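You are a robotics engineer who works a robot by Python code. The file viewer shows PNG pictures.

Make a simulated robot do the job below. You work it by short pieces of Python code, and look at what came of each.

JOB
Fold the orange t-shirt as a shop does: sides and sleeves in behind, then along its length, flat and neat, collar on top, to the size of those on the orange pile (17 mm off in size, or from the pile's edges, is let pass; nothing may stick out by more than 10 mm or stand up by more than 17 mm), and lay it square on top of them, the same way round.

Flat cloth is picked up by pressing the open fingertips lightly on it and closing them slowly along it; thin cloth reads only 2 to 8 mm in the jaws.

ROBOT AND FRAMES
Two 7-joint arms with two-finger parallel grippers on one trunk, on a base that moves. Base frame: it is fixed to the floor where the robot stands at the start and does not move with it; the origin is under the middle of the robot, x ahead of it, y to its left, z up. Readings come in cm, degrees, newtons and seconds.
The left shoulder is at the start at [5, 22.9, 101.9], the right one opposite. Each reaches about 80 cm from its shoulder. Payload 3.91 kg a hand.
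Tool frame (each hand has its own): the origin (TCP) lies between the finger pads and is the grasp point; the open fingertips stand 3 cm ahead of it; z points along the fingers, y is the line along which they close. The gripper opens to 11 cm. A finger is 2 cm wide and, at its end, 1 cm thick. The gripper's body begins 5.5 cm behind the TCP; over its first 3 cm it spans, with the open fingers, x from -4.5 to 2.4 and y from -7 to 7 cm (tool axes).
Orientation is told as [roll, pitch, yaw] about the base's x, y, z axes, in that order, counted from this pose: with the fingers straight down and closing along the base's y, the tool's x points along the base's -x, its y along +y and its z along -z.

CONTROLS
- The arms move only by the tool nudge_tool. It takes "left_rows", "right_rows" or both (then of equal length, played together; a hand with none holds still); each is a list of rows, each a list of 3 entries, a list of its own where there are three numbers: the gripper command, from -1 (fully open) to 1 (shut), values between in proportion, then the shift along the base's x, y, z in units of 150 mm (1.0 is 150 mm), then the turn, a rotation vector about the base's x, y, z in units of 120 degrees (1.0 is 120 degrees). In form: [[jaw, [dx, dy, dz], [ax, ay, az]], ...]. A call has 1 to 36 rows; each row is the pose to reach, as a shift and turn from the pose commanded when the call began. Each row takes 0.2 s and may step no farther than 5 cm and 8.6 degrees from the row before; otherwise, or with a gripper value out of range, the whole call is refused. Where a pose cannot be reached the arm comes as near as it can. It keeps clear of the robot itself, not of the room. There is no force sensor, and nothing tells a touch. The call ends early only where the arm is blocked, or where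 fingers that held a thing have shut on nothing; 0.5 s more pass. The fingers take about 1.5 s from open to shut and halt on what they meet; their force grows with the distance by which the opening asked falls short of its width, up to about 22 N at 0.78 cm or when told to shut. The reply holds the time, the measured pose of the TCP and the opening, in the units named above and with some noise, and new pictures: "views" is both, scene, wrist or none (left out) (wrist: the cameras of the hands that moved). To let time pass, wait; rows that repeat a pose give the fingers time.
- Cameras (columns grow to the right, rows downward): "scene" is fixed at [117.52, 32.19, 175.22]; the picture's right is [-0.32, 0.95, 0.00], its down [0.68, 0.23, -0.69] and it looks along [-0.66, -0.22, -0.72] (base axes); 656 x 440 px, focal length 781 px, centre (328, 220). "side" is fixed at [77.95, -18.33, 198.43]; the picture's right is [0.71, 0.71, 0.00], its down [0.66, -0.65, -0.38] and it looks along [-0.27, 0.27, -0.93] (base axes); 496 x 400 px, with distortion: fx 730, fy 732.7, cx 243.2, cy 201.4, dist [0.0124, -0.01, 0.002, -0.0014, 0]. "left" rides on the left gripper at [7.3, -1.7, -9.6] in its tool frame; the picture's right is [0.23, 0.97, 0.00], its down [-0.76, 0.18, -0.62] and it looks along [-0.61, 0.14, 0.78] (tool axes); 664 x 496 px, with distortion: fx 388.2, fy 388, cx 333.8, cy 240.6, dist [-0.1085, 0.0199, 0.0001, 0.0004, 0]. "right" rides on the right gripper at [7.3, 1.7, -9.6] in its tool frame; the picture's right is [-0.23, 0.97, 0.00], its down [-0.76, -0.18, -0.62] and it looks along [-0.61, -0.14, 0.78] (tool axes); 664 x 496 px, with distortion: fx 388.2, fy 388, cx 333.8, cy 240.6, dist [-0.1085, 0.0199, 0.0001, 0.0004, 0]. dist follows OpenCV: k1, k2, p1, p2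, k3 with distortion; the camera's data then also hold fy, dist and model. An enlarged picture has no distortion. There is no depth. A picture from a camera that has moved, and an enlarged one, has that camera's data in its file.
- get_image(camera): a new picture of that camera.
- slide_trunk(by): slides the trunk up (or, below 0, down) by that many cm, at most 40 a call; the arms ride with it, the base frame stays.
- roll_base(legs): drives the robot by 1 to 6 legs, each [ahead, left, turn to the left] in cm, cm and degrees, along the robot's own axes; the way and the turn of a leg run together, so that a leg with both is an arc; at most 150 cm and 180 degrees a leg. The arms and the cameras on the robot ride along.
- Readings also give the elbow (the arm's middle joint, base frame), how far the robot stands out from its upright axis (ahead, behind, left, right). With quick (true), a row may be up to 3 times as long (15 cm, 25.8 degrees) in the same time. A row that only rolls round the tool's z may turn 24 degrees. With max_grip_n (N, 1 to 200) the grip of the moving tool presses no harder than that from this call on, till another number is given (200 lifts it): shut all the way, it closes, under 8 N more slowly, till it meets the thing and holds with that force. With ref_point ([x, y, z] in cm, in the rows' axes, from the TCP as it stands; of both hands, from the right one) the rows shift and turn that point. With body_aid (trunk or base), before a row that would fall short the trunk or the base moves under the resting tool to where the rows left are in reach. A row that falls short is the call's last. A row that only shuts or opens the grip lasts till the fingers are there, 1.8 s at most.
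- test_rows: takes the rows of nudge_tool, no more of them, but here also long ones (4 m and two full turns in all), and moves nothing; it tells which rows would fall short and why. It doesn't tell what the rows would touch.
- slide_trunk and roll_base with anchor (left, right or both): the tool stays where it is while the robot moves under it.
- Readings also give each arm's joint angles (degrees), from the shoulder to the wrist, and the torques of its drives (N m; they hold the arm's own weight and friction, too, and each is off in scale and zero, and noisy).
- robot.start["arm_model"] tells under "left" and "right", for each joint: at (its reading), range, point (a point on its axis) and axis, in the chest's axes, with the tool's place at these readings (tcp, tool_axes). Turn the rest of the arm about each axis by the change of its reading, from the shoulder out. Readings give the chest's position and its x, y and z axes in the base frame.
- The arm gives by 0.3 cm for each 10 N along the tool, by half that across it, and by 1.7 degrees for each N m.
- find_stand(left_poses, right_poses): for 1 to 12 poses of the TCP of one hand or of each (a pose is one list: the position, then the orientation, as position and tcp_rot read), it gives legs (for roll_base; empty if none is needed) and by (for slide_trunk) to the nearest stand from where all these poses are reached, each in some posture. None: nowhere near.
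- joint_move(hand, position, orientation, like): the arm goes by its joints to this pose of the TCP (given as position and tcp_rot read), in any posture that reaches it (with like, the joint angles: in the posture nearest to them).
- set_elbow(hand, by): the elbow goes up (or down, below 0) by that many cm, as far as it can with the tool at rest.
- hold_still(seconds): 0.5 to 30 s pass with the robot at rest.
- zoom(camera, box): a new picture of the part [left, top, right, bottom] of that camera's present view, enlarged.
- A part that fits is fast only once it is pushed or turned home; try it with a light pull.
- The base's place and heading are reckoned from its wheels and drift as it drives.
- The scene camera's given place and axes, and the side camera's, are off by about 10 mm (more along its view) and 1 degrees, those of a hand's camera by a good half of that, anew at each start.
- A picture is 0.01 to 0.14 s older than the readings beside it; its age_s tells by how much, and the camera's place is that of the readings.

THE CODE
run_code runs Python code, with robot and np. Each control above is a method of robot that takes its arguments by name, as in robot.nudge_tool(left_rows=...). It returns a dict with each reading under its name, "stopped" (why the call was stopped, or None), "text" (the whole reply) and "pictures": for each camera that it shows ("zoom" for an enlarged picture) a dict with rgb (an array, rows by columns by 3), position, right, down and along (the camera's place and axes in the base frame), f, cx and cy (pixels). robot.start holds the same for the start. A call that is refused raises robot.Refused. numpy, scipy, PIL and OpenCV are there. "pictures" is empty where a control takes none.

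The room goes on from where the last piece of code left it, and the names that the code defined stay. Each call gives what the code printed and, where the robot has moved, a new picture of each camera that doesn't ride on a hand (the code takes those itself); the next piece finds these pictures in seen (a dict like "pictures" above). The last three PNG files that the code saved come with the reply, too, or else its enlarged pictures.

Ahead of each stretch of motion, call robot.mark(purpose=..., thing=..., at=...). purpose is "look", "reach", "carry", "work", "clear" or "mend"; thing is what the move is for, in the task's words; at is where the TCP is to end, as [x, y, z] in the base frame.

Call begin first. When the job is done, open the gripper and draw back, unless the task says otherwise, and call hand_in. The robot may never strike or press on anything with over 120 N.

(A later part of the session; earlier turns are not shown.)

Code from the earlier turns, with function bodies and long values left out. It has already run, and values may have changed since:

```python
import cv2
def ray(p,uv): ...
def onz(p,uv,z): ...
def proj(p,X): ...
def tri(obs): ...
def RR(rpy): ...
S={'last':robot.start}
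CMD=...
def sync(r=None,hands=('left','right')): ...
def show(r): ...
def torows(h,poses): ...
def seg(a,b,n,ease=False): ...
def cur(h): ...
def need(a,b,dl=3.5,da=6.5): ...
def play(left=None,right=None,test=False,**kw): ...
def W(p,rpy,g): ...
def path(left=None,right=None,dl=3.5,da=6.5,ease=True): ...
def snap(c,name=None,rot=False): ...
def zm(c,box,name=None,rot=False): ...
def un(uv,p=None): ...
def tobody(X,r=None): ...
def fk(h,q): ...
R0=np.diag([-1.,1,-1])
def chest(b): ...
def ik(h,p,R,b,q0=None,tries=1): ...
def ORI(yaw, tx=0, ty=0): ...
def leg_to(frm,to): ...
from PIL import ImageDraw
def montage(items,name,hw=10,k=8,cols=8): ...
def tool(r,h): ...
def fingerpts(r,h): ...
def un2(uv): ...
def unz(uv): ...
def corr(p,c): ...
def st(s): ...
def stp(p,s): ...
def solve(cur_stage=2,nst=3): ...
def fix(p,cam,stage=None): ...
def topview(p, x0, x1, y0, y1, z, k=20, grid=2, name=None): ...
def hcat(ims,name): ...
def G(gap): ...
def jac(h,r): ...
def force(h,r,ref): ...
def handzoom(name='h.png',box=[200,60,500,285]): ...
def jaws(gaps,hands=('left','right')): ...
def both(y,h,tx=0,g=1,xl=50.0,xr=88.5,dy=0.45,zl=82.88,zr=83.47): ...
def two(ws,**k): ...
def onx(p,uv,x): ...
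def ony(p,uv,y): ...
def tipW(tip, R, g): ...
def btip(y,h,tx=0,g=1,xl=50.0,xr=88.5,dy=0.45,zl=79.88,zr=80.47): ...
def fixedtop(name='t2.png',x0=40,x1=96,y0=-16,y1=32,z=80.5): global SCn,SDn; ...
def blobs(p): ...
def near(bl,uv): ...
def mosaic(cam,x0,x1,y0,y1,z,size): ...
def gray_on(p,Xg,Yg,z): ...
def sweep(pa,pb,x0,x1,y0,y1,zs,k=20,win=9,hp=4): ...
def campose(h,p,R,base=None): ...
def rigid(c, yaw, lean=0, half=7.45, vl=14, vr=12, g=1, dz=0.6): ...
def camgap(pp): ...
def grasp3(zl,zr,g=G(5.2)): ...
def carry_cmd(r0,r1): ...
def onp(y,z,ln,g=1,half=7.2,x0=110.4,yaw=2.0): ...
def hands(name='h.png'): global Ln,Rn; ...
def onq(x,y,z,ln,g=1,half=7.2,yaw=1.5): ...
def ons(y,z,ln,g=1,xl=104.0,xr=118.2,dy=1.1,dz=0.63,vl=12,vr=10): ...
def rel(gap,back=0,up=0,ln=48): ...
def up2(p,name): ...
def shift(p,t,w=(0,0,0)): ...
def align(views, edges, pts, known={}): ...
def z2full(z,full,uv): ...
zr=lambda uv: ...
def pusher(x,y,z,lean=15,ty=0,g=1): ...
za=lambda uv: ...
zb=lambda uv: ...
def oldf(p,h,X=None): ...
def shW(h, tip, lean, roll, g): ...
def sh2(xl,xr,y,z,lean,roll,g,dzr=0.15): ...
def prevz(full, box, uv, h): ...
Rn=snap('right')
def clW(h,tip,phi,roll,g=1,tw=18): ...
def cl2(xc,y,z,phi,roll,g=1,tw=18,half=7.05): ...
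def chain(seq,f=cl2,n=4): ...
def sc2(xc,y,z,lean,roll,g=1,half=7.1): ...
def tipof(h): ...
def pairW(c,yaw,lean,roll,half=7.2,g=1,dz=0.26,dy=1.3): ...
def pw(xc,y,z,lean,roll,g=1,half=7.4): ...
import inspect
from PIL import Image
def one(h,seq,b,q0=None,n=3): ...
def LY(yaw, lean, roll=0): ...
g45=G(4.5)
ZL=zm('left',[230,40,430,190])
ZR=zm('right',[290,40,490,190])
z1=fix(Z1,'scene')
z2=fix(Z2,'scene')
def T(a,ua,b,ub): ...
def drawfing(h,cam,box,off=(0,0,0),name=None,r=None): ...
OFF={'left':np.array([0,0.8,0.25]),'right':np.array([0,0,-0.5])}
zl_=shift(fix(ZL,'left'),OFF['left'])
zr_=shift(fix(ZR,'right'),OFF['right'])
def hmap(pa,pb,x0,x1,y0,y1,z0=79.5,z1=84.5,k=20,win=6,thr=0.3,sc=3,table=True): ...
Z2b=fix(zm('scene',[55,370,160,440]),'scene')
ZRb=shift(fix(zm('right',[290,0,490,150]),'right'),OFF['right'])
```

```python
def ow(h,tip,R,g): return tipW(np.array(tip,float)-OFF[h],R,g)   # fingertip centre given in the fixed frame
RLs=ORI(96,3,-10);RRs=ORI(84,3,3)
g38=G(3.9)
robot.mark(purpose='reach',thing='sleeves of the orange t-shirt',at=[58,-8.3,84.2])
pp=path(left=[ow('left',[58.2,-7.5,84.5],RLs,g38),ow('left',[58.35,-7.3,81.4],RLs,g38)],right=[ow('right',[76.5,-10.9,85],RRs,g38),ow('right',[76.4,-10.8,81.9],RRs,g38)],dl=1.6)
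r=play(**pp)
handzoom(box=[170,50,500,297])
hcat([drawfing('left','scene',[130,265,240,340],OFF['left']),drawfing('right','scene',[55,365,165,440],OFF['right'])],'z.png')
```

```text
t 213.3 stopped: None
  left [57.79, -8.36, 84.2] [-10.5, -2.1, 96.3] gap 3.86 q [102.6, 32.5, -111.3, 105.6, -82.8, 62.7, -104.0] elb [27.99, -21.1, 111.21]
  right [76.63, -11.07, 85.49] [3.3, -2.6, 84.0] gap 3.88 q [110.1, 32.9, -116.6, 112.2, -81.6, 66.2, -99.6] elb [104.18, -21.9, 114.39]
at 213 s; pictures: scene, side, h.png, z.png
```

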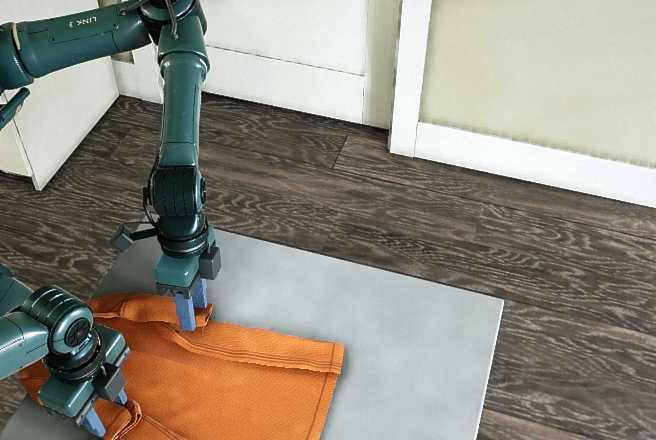

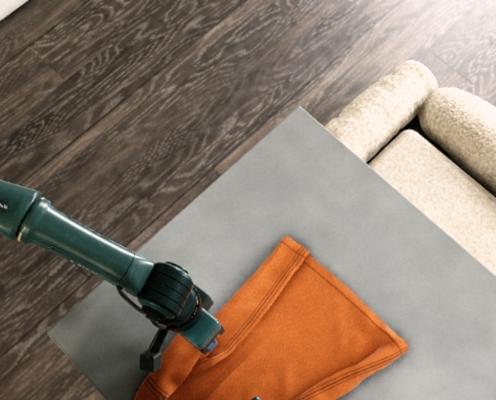

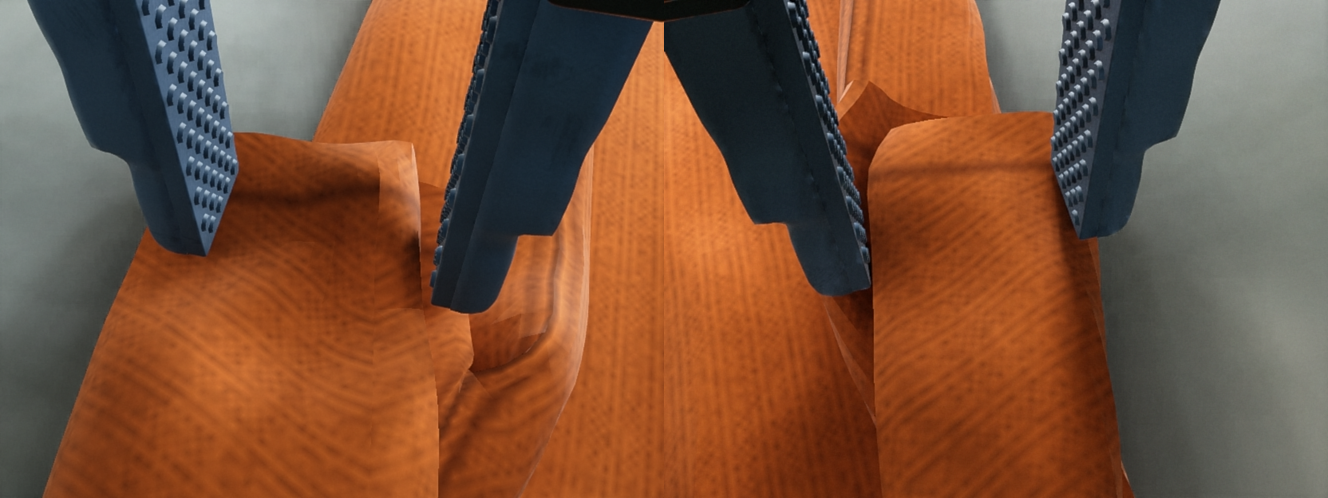

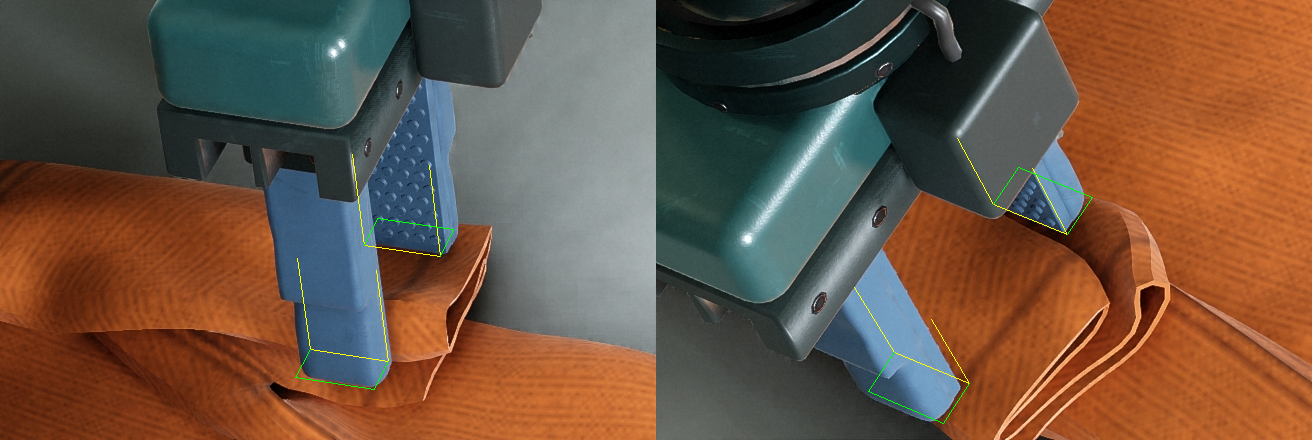

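```python
Ls=[ow('left',[58.45,-7.3,81.15],RLs,G(3.6)),ow('left',[58.6,-7.3,81.15],RLs,G(3.0)),ow('left',[58.75,-7.3,81.18],RLs,G(2.4)),ow('left',[58.9,-7.3,81.2],RLs,G(1.8))]
Rs=[ow('right',[76.3,-10.8,81.55],RRs,G(3.6)),ow('right',[76.15,-10.8,81.5],RRs,G(3.0)),ow('right',[76.0,-10.8,81.5],RRs,G(2.4)),ow('right',[75.9,-10.8,81.5],RRs,G(1.8))]
r=play(left=Ls,right=Rs)
handzoom(box=[170,50,500,297])
hcat([drawfing('left','scene',[130,265,240,340],OFF['left']),drawfing('right','scene',[55,365,165,440],OFF['right'])],'z.png')
```

```text
t 214.6 stopped: None
  left [58.34, -8.41, 83.98] [-10.5, -2.1, 96.3] gap 1.65 q [102.3, 31.5, -111.1, 105.3, -83.1, 62.6, -103.3] elb [28.5, -20.8, 111.1]
  right [76.13, -11.01, 85.08] [3.3, -2.5, 83.9] gap 1.69 q [109.4, 31.9, -116.5, 111.6, -82.0, 65.9, -99.0] elb [103.71, -21.51, 114.2]
at 215 s; pictures: scene, side, h.png, z.png
```

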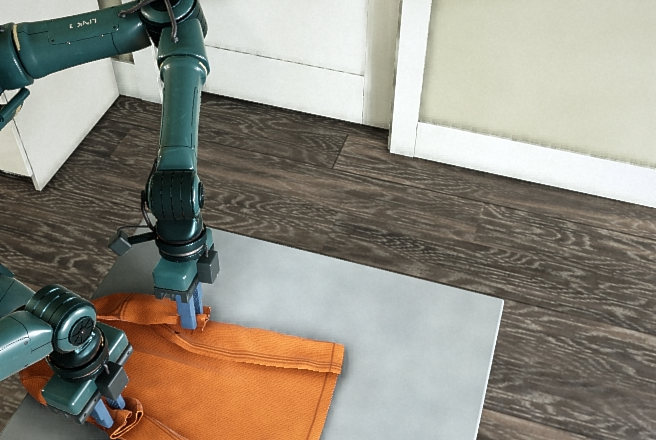

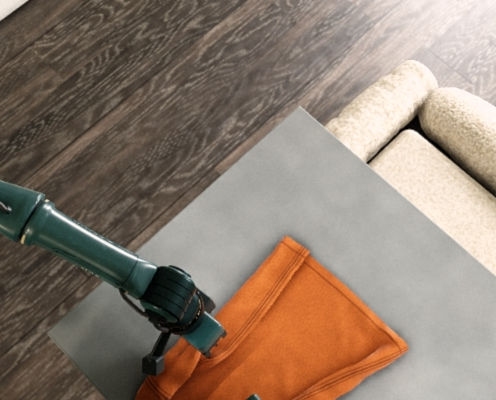

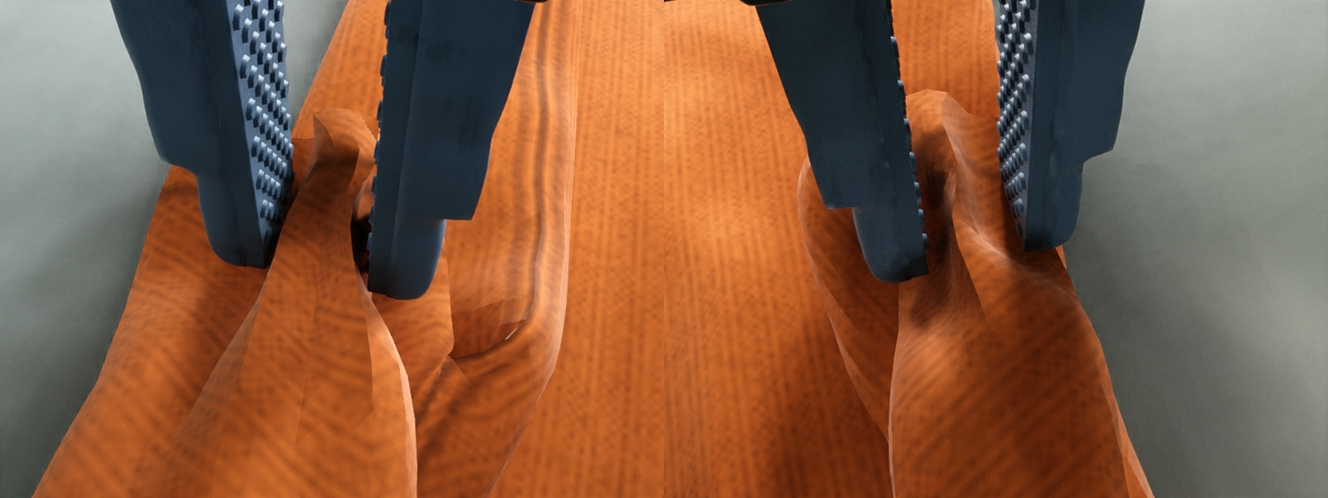

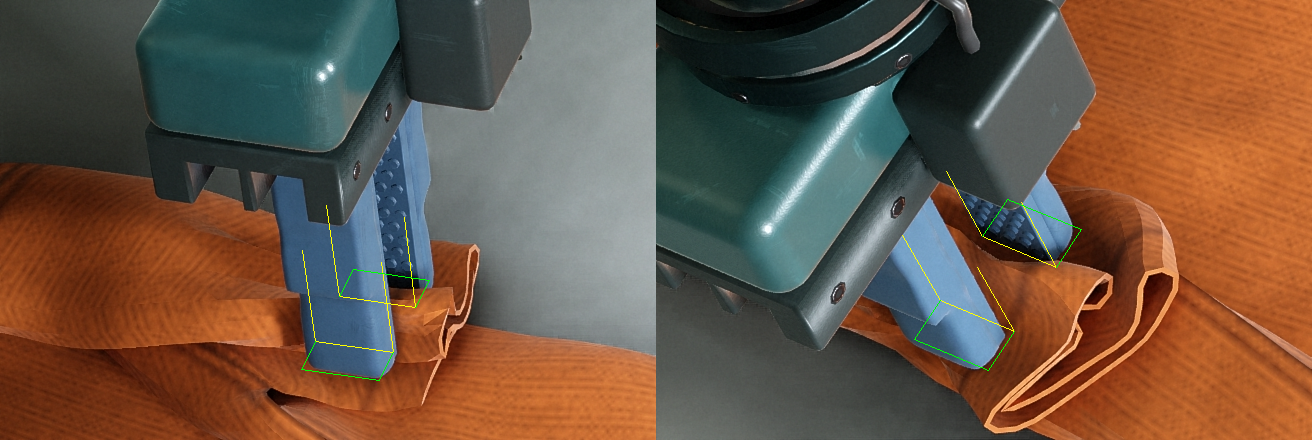

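```python
pp=jaws([1.3,0.8,0.0])
for h in pp: pp[h][-1]=(pp[h][-1][0],pp[h][-1][1],1)
r=play(**pp)
handzoom(box=[170,50,500,297])
hcat([drawfing('left','scene',[130,265,240,340],OFF['left']),drawfing('right','scene',[55,365,165,440],OFF['right'])],'z.png')
```

```text
t 216.7 stopped: None
  left [58.34, -8.4, 83.93] [-10.4, -2.1, 96.3] gap 0.39 q [102.2, 31.5, -111.2, 105.3, -83.2, 62.6, -103.3] elb [28.5, -20.8, 111.1]
  right [76.13, -11.02, 85.1] [3.3, -2.5, 83.9] gap 0.33 q [109.4, 31.9, -116.5, 111.6, -82.0, 65.9, -98.9] elb [103.8, -21.49, 114.21]
at 217 s; pictures: scene, side, h.png, z.png
```

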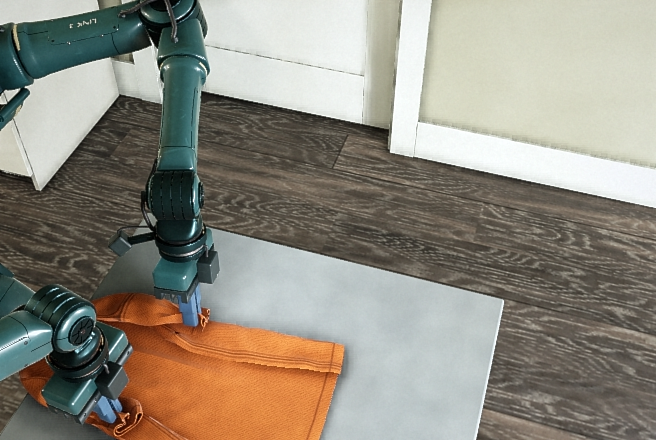

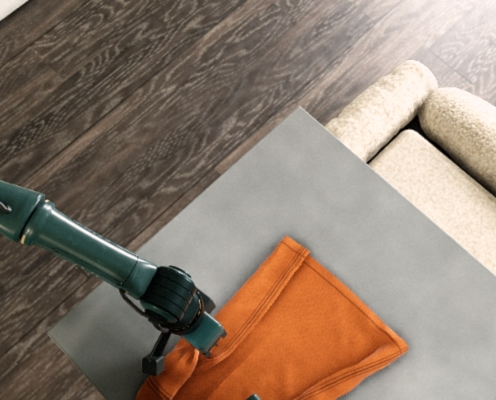

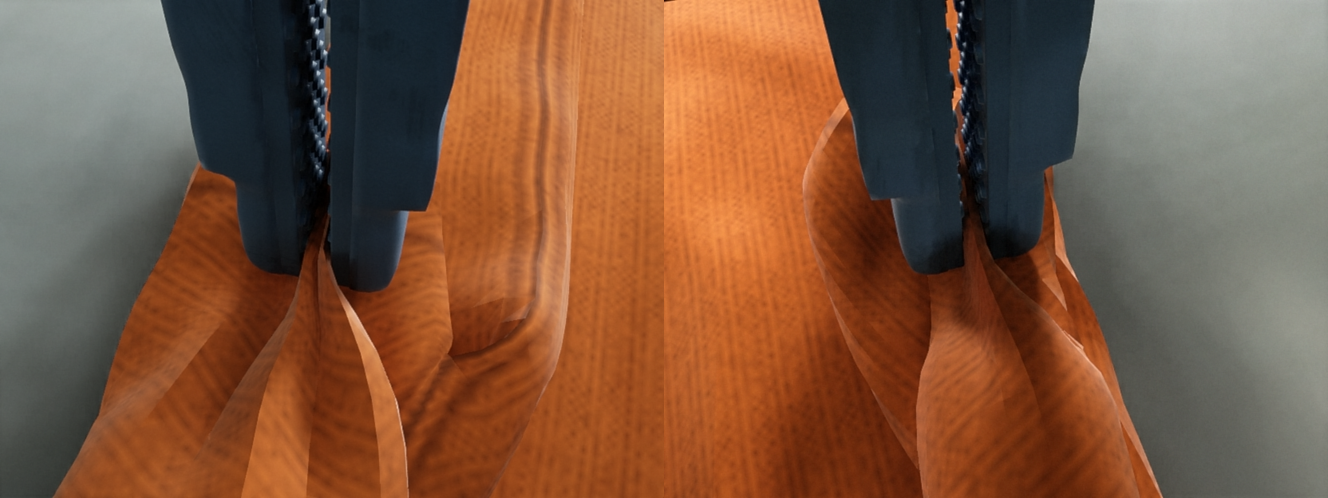

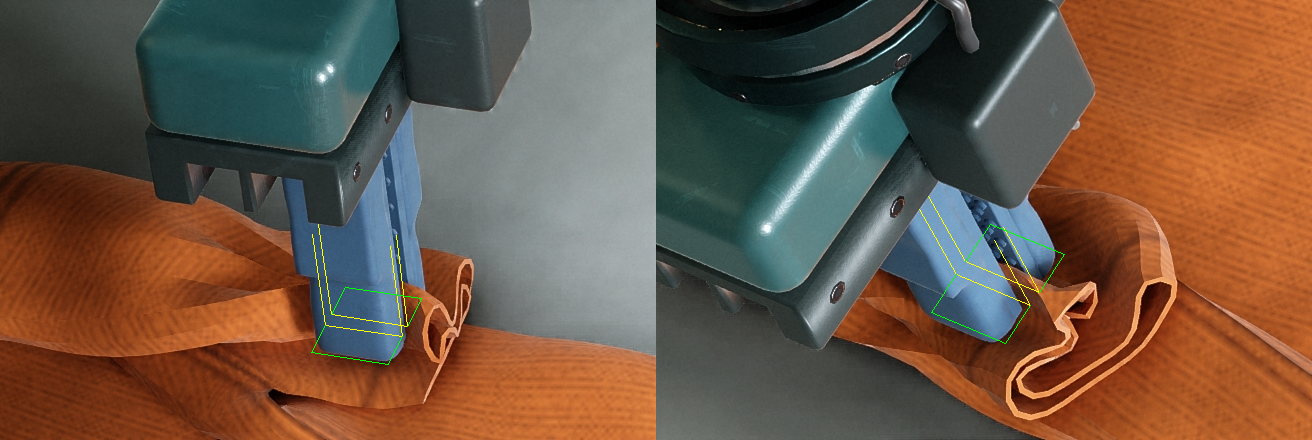

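```python
robot.mark(purpose='work',thing='orange t-shirt: fold the left side and sleeve in',at=[72,-18.6,84])
pp=path(left=[ow('left',[58.6,-10,86],LY(2,12,-5),1),ow('left',[58.3,-14.5,91],LY(0,22,0),1),ow('left',[58.5,-17.2,93.3],LY(-4,25,0),1)],
        right=[ow('right',[77,-12.5,86],LY(-3,10,5),1),ow('right',[80.5,-15.5,89.5],LY(0,16,15),1),ow('right',[84.5,-17,89.5],LY(-6,18,28),1)],dl=1.6,da=5)
t=play(**pp,test=True)
if 'every row' in t['text']:
    r=play(**pp)
    hands()
    z=zm('scene',[0,200,300,440],'z.png')
```

```text
every row is in reach
t 219.8 stopped: None
  left [58.32, -19.43, 95.85] [-0.4, -25.3, 85.9] gap 0.39 q [125.3, 30.7, -104.4, 137.5, -91.5, 75.4, -77.9] elb [28.89, -24.91, 121.49]
  right [85.85, -18.07, 92.58] [27.8, -17.8, 84.4] gap 0.32 q [119.7, 79.9, -114.7, 140.8, -86.8, 56.6, -117.9] elb [119.11, -40.79, 108.8]
at 220 s; pictures: scene, side, h.png, z.png
```

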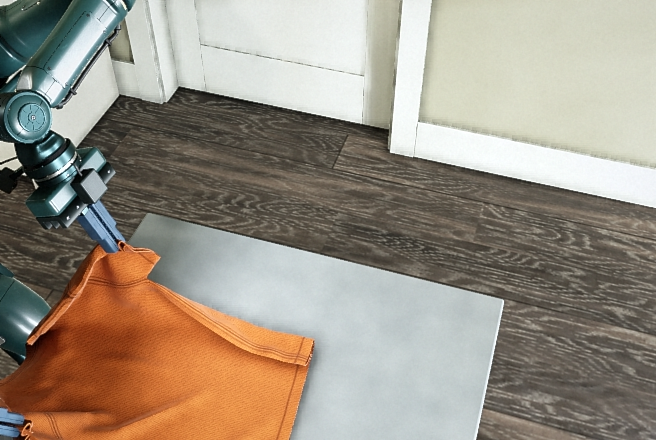

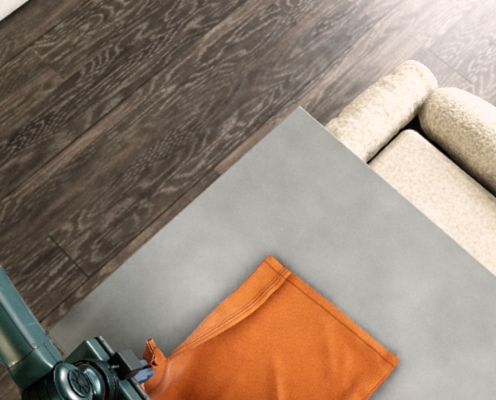

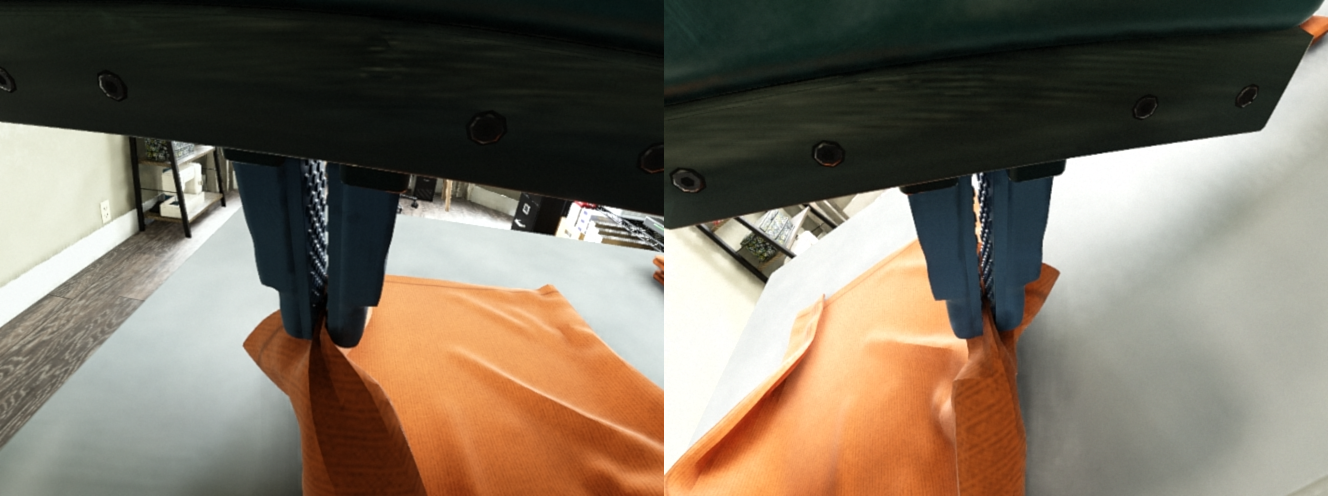

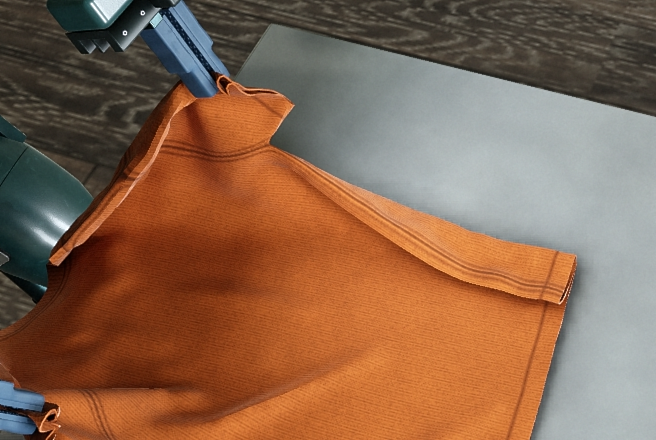

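```python
fixedtop('t2.png',44,94,-34,20,80.2)
ZA=fix(zm('scene',[0,230,200,364],'z.png'),'scene');ZB=fix(zm('side',[110,310,222,400],'zs.png'),'side')
print(tipof('left')+OFF['left'],tipof('right')+OFF['right'])
```

```text
[ 58.5 -17.2  93.3] [ 84.5 -17.   89.5]
at 220 s; pictures: t2.png, z.png, zs.png
```

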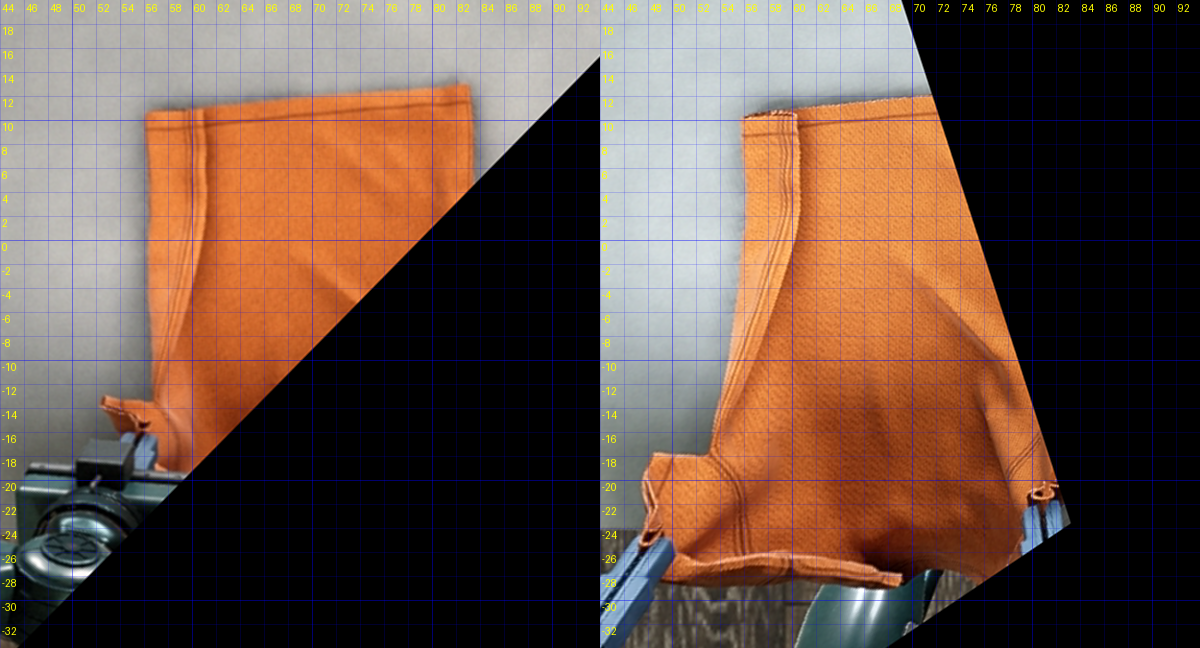

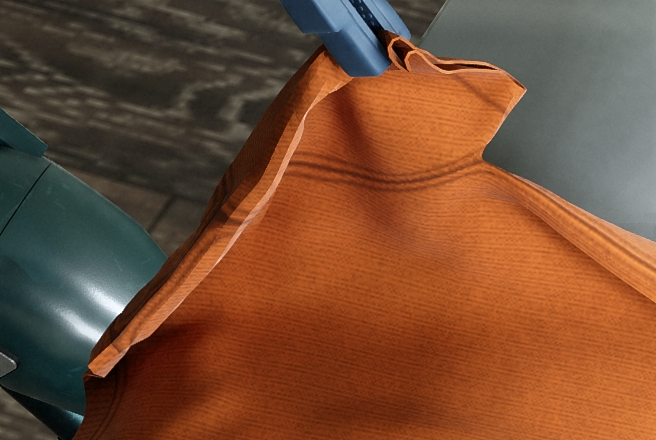

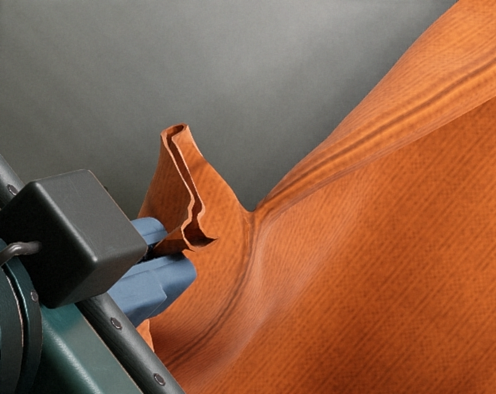

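```python
print('armpit',tri([(ZA,(485,160)),(ZB,(253,212))]),'cuff low',tri([(ZA,(526,90)),(ZB,(175,127))]),'tip',tri([(ZA,(392,66)),(ZB,(215,241))]))
for z in(80,82,84,86): print(z,onz(ZA,(95,372),z).round(1),onz(ZA,(290,160),z+6).round(1))
ln=shift(fix(Ln,'left'),OFF['left']);rn=shift(fix(Rn,'right'),OFF['right'])
hcat([topview(ln,44,94,-24,20,80.2,12),topview(rn,44,94,-24,20,80.2,12)],'t3.png')
b=(66.1,-52.5,90,106)
one('left',[((58.5,-18,93),LY(-4,25)),((58.5,-12,93),LY(-4,38)),((58.5,-9,93),LY(-4,42))],b)
one('right',[((84.5,-17,90),LY(-6,18,28)),((85,-11,89.5),LY(-10,28,28)),((85,-8,89.5),LY(-10,32,28))],b)
```

```text
armpit (array([ 58.26, -13.69,  87.64]), [0.1, 0.1]) cuff low (array([ 54.29, -13.66,  87.88]), [0.1, 0.1]) tip (array([ 59.65, -15.66,  94.78]), [0.12, 0.12])
80 [ 69.  -28.4  80. ] [ 59.7 -22.6  86. ]
82 [ 70.  -27.1  82. ] [ 61.  -21.4  88. ]
84 [ 71.  -25.8  84. ] [ 62.3 -20.1  90. ]
86 [ 72.  -24.6  86. ] [ 63.6 -18.9  92. ]
  left [ 58.5 -18.   93. ] [ 125.   30. -105.  137.  -91.   76.  -78.] 0.0 [ 29. -25. 122.]
  left [ 58.5 -12.   93. ] [ 129.   28. -115.  136. -109.   70.  -72.] 0.0 [ 30. -25. 123.]
  left [58.5 -9.  93. ] [ 128.   27. -118.  133. -115.   69.  -72.] 0.0 [ 31. -25. 123.]
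  right [ 84.5 -17.   90. ] [ 120.   80. -115.  141.  -88.   56. -117.] 0.01 [119. -41. 109.]
  right [ 85.  -11.   89.5] [ 121.   74. -122.  137. -104.   48. -109.] 0.0 [118. -38. 110.]
  right [85.  -8.  89.5] [ 120.   71. -123.  133. -109.   44. -108.] 0.0 [118. -37. 111.]
at 220 s; pictures: t3.png
```

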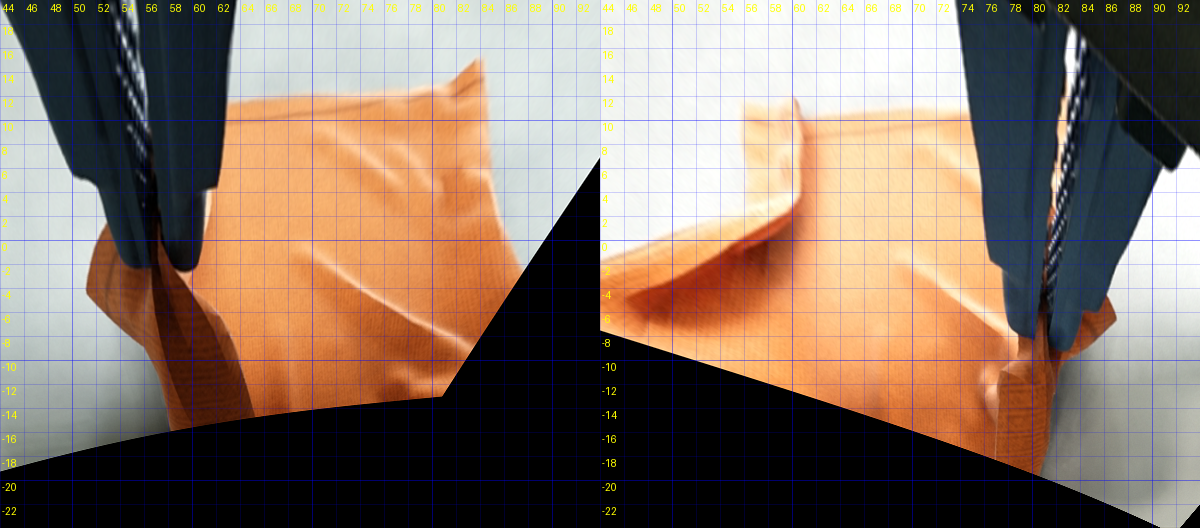

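```python
robot.mark(purpose='mend',thing='orange t-shirt: bring the shoulders onto the table',at=[53,-14,94])
pp=path(left=[ow('left',[53.5,-11.5,92],LY(2,36,-10),1)],right=[ow('right',[85.5,-11.5,88],LY(-25,24,26),1)],dl=1.0,da=3)
t=play(**pp,test=True)
if 'every row' in t['text']:
    r=play(**pp)
    hands()
    fixedtop('t2.png',44,94,-30,24,80.2)
    z=zm('scene',[0,200,358,440],'z.png')
```

```text
every row is in reach
t 222.1 stopped: None
  left [53.04, -14.2, 94.16] [-10.1, -36.1, 91.9] gap 0.39 q [120.3, 48.8, -112.5, 142.0, -115.4, 68.0, -81.4] elb [21.0, -28.59, 116.31]
  right [86.25, -13.11, 91.05] [26.1, -23.9, 65.1] gap 0.32 q [117.9, 70.2, -118.6, 139.7, -112.4, 57.2, -84.0] elb [117.5, -36.29, 110.8]
at 223 s; pictures: scene, side, h.png, t2.png, z.png
```

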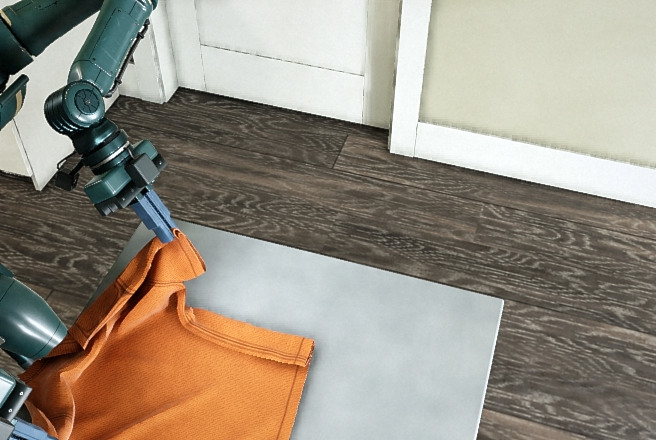

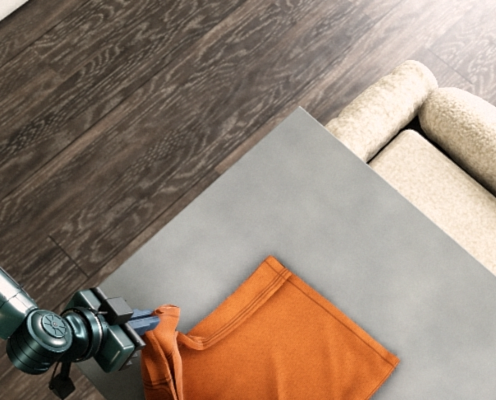

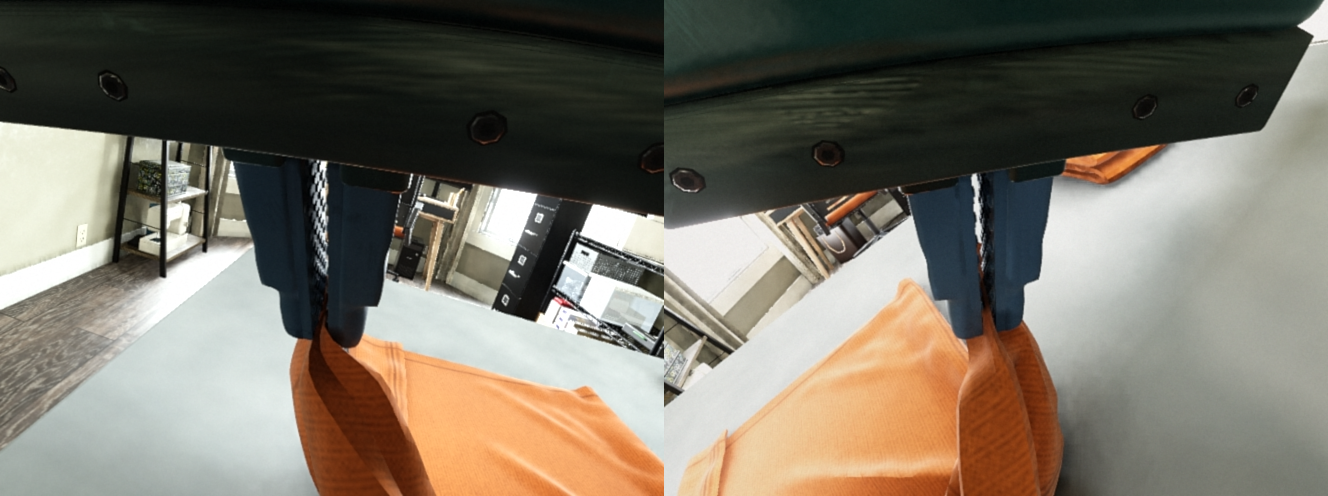

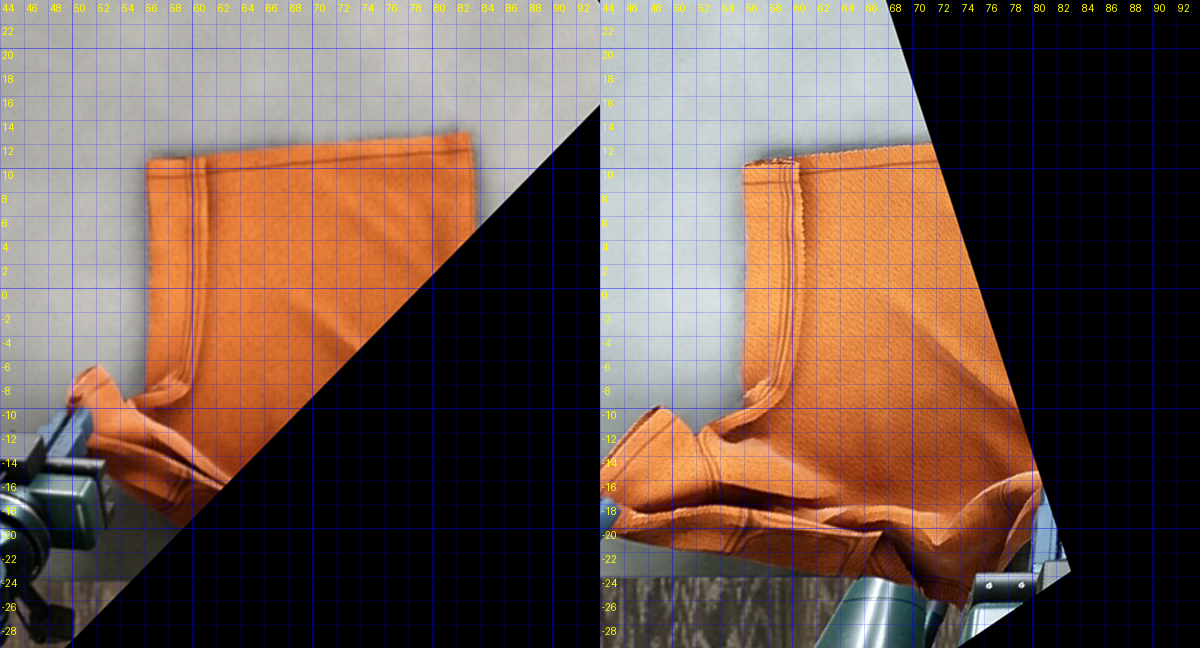

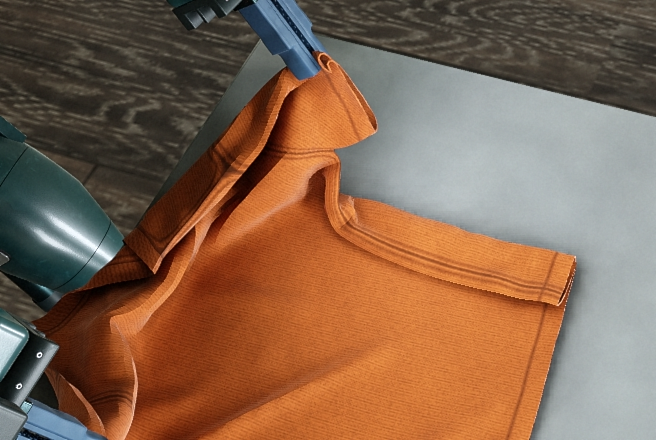

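```python
robot.mark(purpose='mend',thing='orange t-shirt: spread the right sleeve flat',at=[93,-18.5,84.5])
pp=path(left=[ow('left',[52,-16,91.5],LY(4,26,-12),1),ow('left',[51.5,-19.5,90.8],LY(6,17,-12),1)],right=[ow('right',[90,-15,85.5],LY(-40,12,22),1),ow('right',[92.3,-18,81.6],LY(-52,3,18),1)],dl=1.1,da=3.5)
t=play(**pp,test=True)
if 'every row' in t['text']:
    r=play(**pp)
    hands()
    fixedtop('t2.png',44,94,-34,20,80.2)
    z=zm('scene',[0,200,358,440],'z.png')
```

```text
left hand would fall short: row 5, 6, 7, 8, 9, 10, 11 (row 5: joint 4 at its end (1 is at the shoulder); short by 0.9 cm and 2.0 degrees; the last pose is in reach with the trunk moved by -5.0 cm; with body_aid the robot looks for a place from which the rows are in reach)
at 223 s; pictures: scene, side
```

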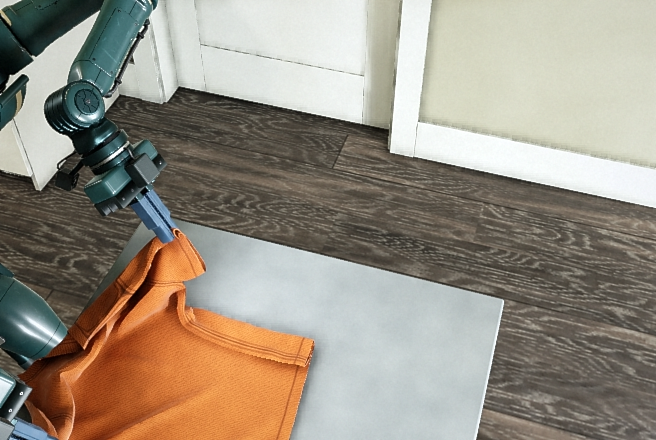

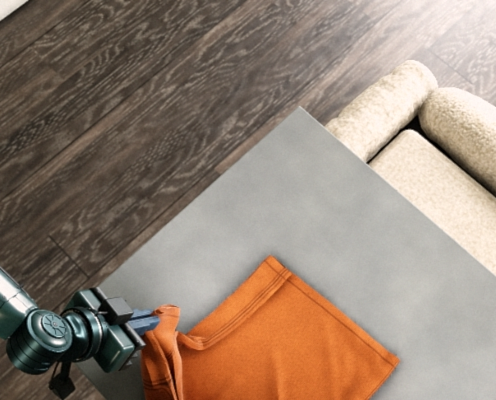

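```python
pp=path(left=[ow('left',[52,-16,91.5],LY(4,20,-12),1),ow('left',[51.5,-19.5,90.8],LY(6,10,-12),1)],right=[ow('right',[90,-15,85.5],LY(-40,12,22),1),ow('right',[92.3,-18,81.6],LY(-52,3,18),1)],dl=1.1,da=3.5)
t=play(**pp,test=True)
if 'every row' in t['text']:
    r=play(**pp)
    hands()
    fixedtop('t2.png',44,94,-34,20,80.2)
    z=zm('scene',[0,200,358,440],'z.png')
```

```text
every row is in reach
t 225.4 stopped: None
  left [50.94, -21.0, 93.5] [-12.5, -10.1, 96.2] gap 0.39 q [123.3, 56.6, -110.6, 141.2, -82.4, 68.3, -92.5] elb [18.28, -31.81, 115.71]
  right [92.74, -18.92, 84.97] [18.0, -2.7, 38.3] gap 0.32 q [113.1, 82.8, -121.7, 139.9, -103.9, 66.1, -69.4] elb [119.51, -41.99, 107.31]
at 226 s; pictures: scene, side, h.png, t2.png, z.png
```

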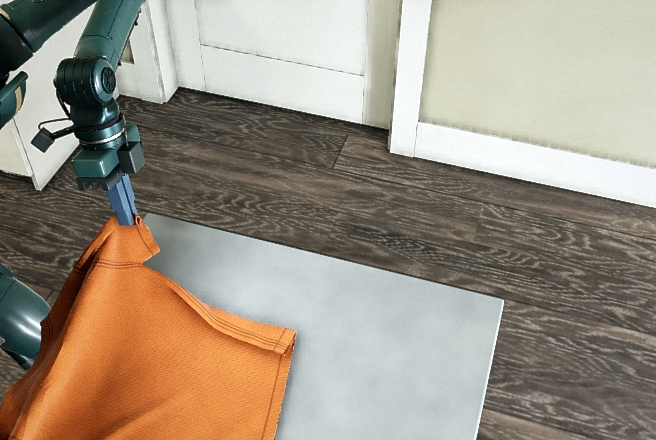

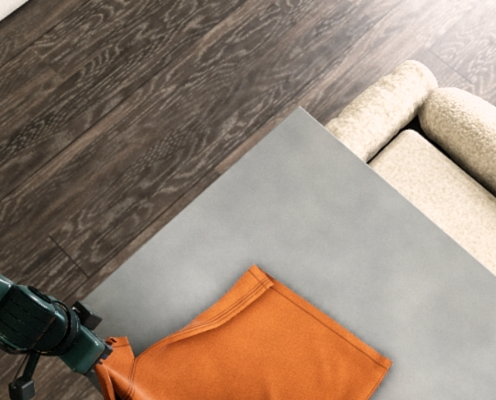

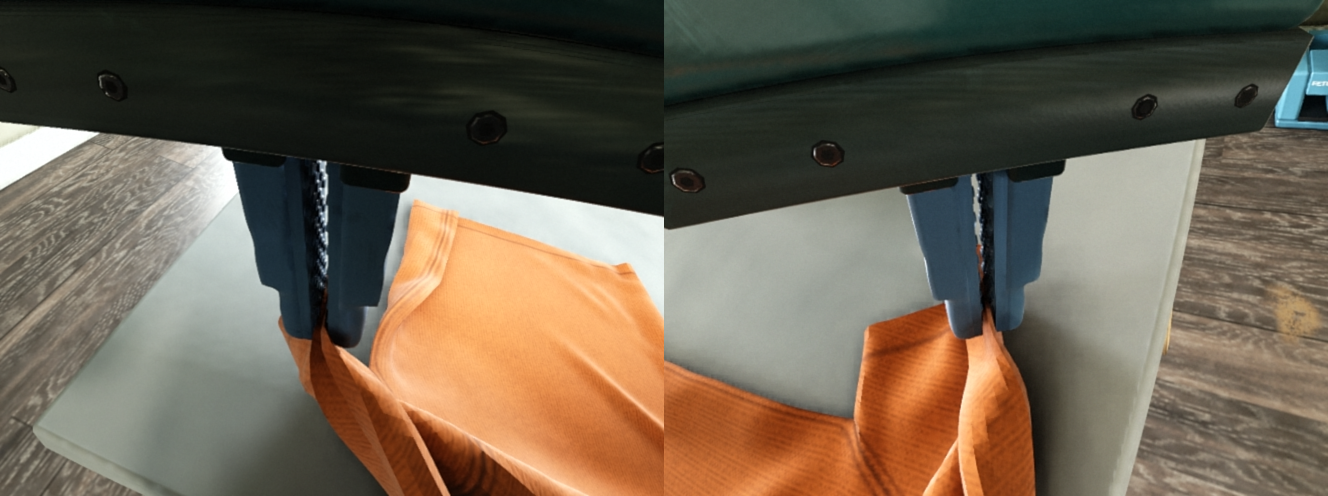

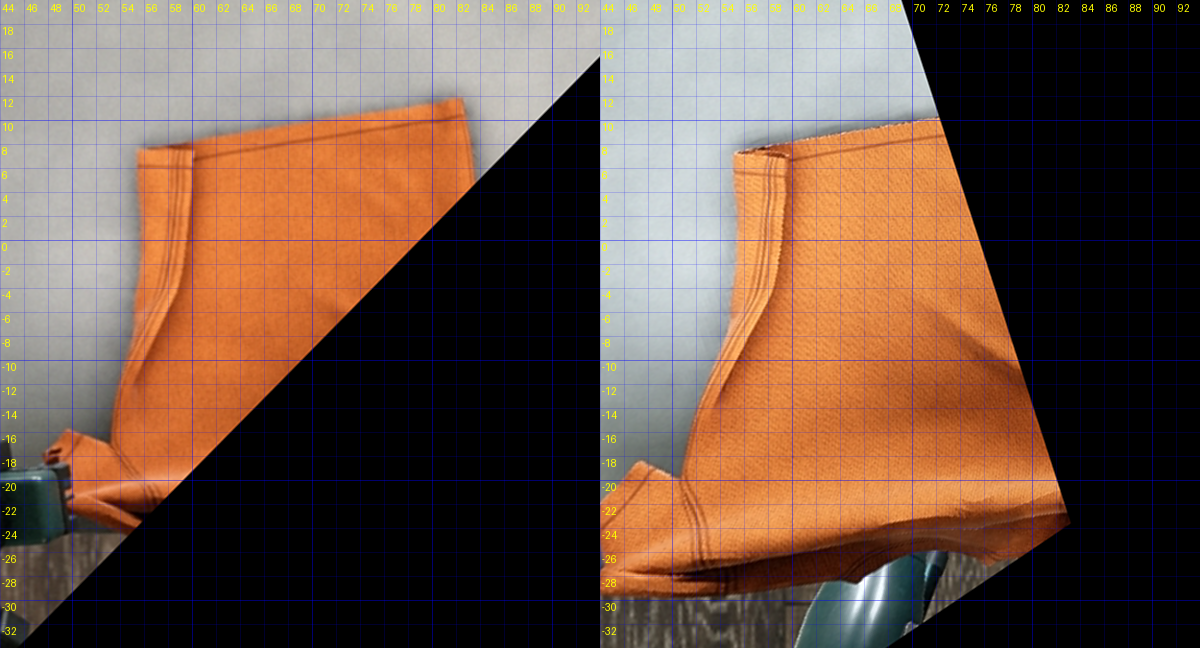

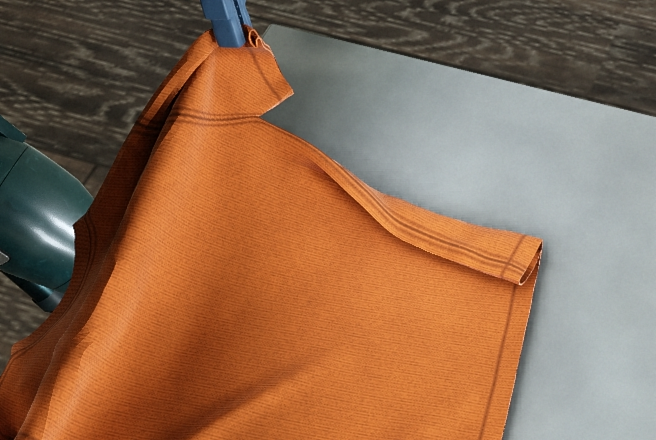

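```python
g3=G(3.0);g6=G(6.0)
Rr=CMD['right']['R']
pp=path(left=[ow('left',[54.5,-18,90.3],LY(5,15,-8),1)],right=[ow('right',[92.2,-17.8,81.2],Rr,1)],dl=1.2)
pp['left'].append(pp['left'][-1]);pp['right'].append((pp['right'][-1][0],Rr,g3))
r=play(**pp)
robot.mark(purpose='reach',thing='hem of the orange t-shirt',at=[67,2,83.5])
Rh=LY(9,24)
pp=path(right=[ow('right',[93,-18.3,84.5],LY(-48,4,16),g3),ow('right',[88,-12,89],LY(-28,11,9),g45),ow('right',[75,-2,88],LY(0,20,2),g6),ow('right',[67.5,2.6,83.5],Rh,g6),ow('right',[66.8,3.2,81.2],Rh,g6)],dl=3.2,da=7)
t=play(**pp,test=True)
if 'every row' in t['text']:
    r=play(**pp);ref=r
    hands()
    fixedtop('t2.png',44,94,-34,20,80.2)
```

```text
t 227.6 stopped: None
  left [54.17, -19.75, 93.03] [-8.4, -15.1, 95.2] gap 0.39 q [122.3, 44.5, -110.0, 139.4, -88.9, 68.8, -82.3] elb [22.7, -27.6, 118.01]
  right [92.64, -18.68, 84.61] [18.0, -2.9, 38.4] gap 2.92 q [112.4, 82.0, -122.0, 139.5, -104.7, 65.4, -69.0] elb [119.4, -41.62, 107.4]
every row is in reach
t 231.6 stopped: None
  left [54.16, -19.77, 93.02] [-8.4, -15.1, 95.2] gap 0.39 q [122.4, 44.6, -109.9, 139.3, -88.6, 68.9, -82.5] elb [22.7, -27.71, 117.9]
  right [67.0, 1.88, 84.52] [0.0, -23.9, 99.0] gap 6.01 q [102.2, 13.1, -113.7, 87.3, -100.4, 60.1, -109.3] elb [94.09, -17.5, 111.59]
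at 232 s; pictures: scene, side, h.png, t2.png
```

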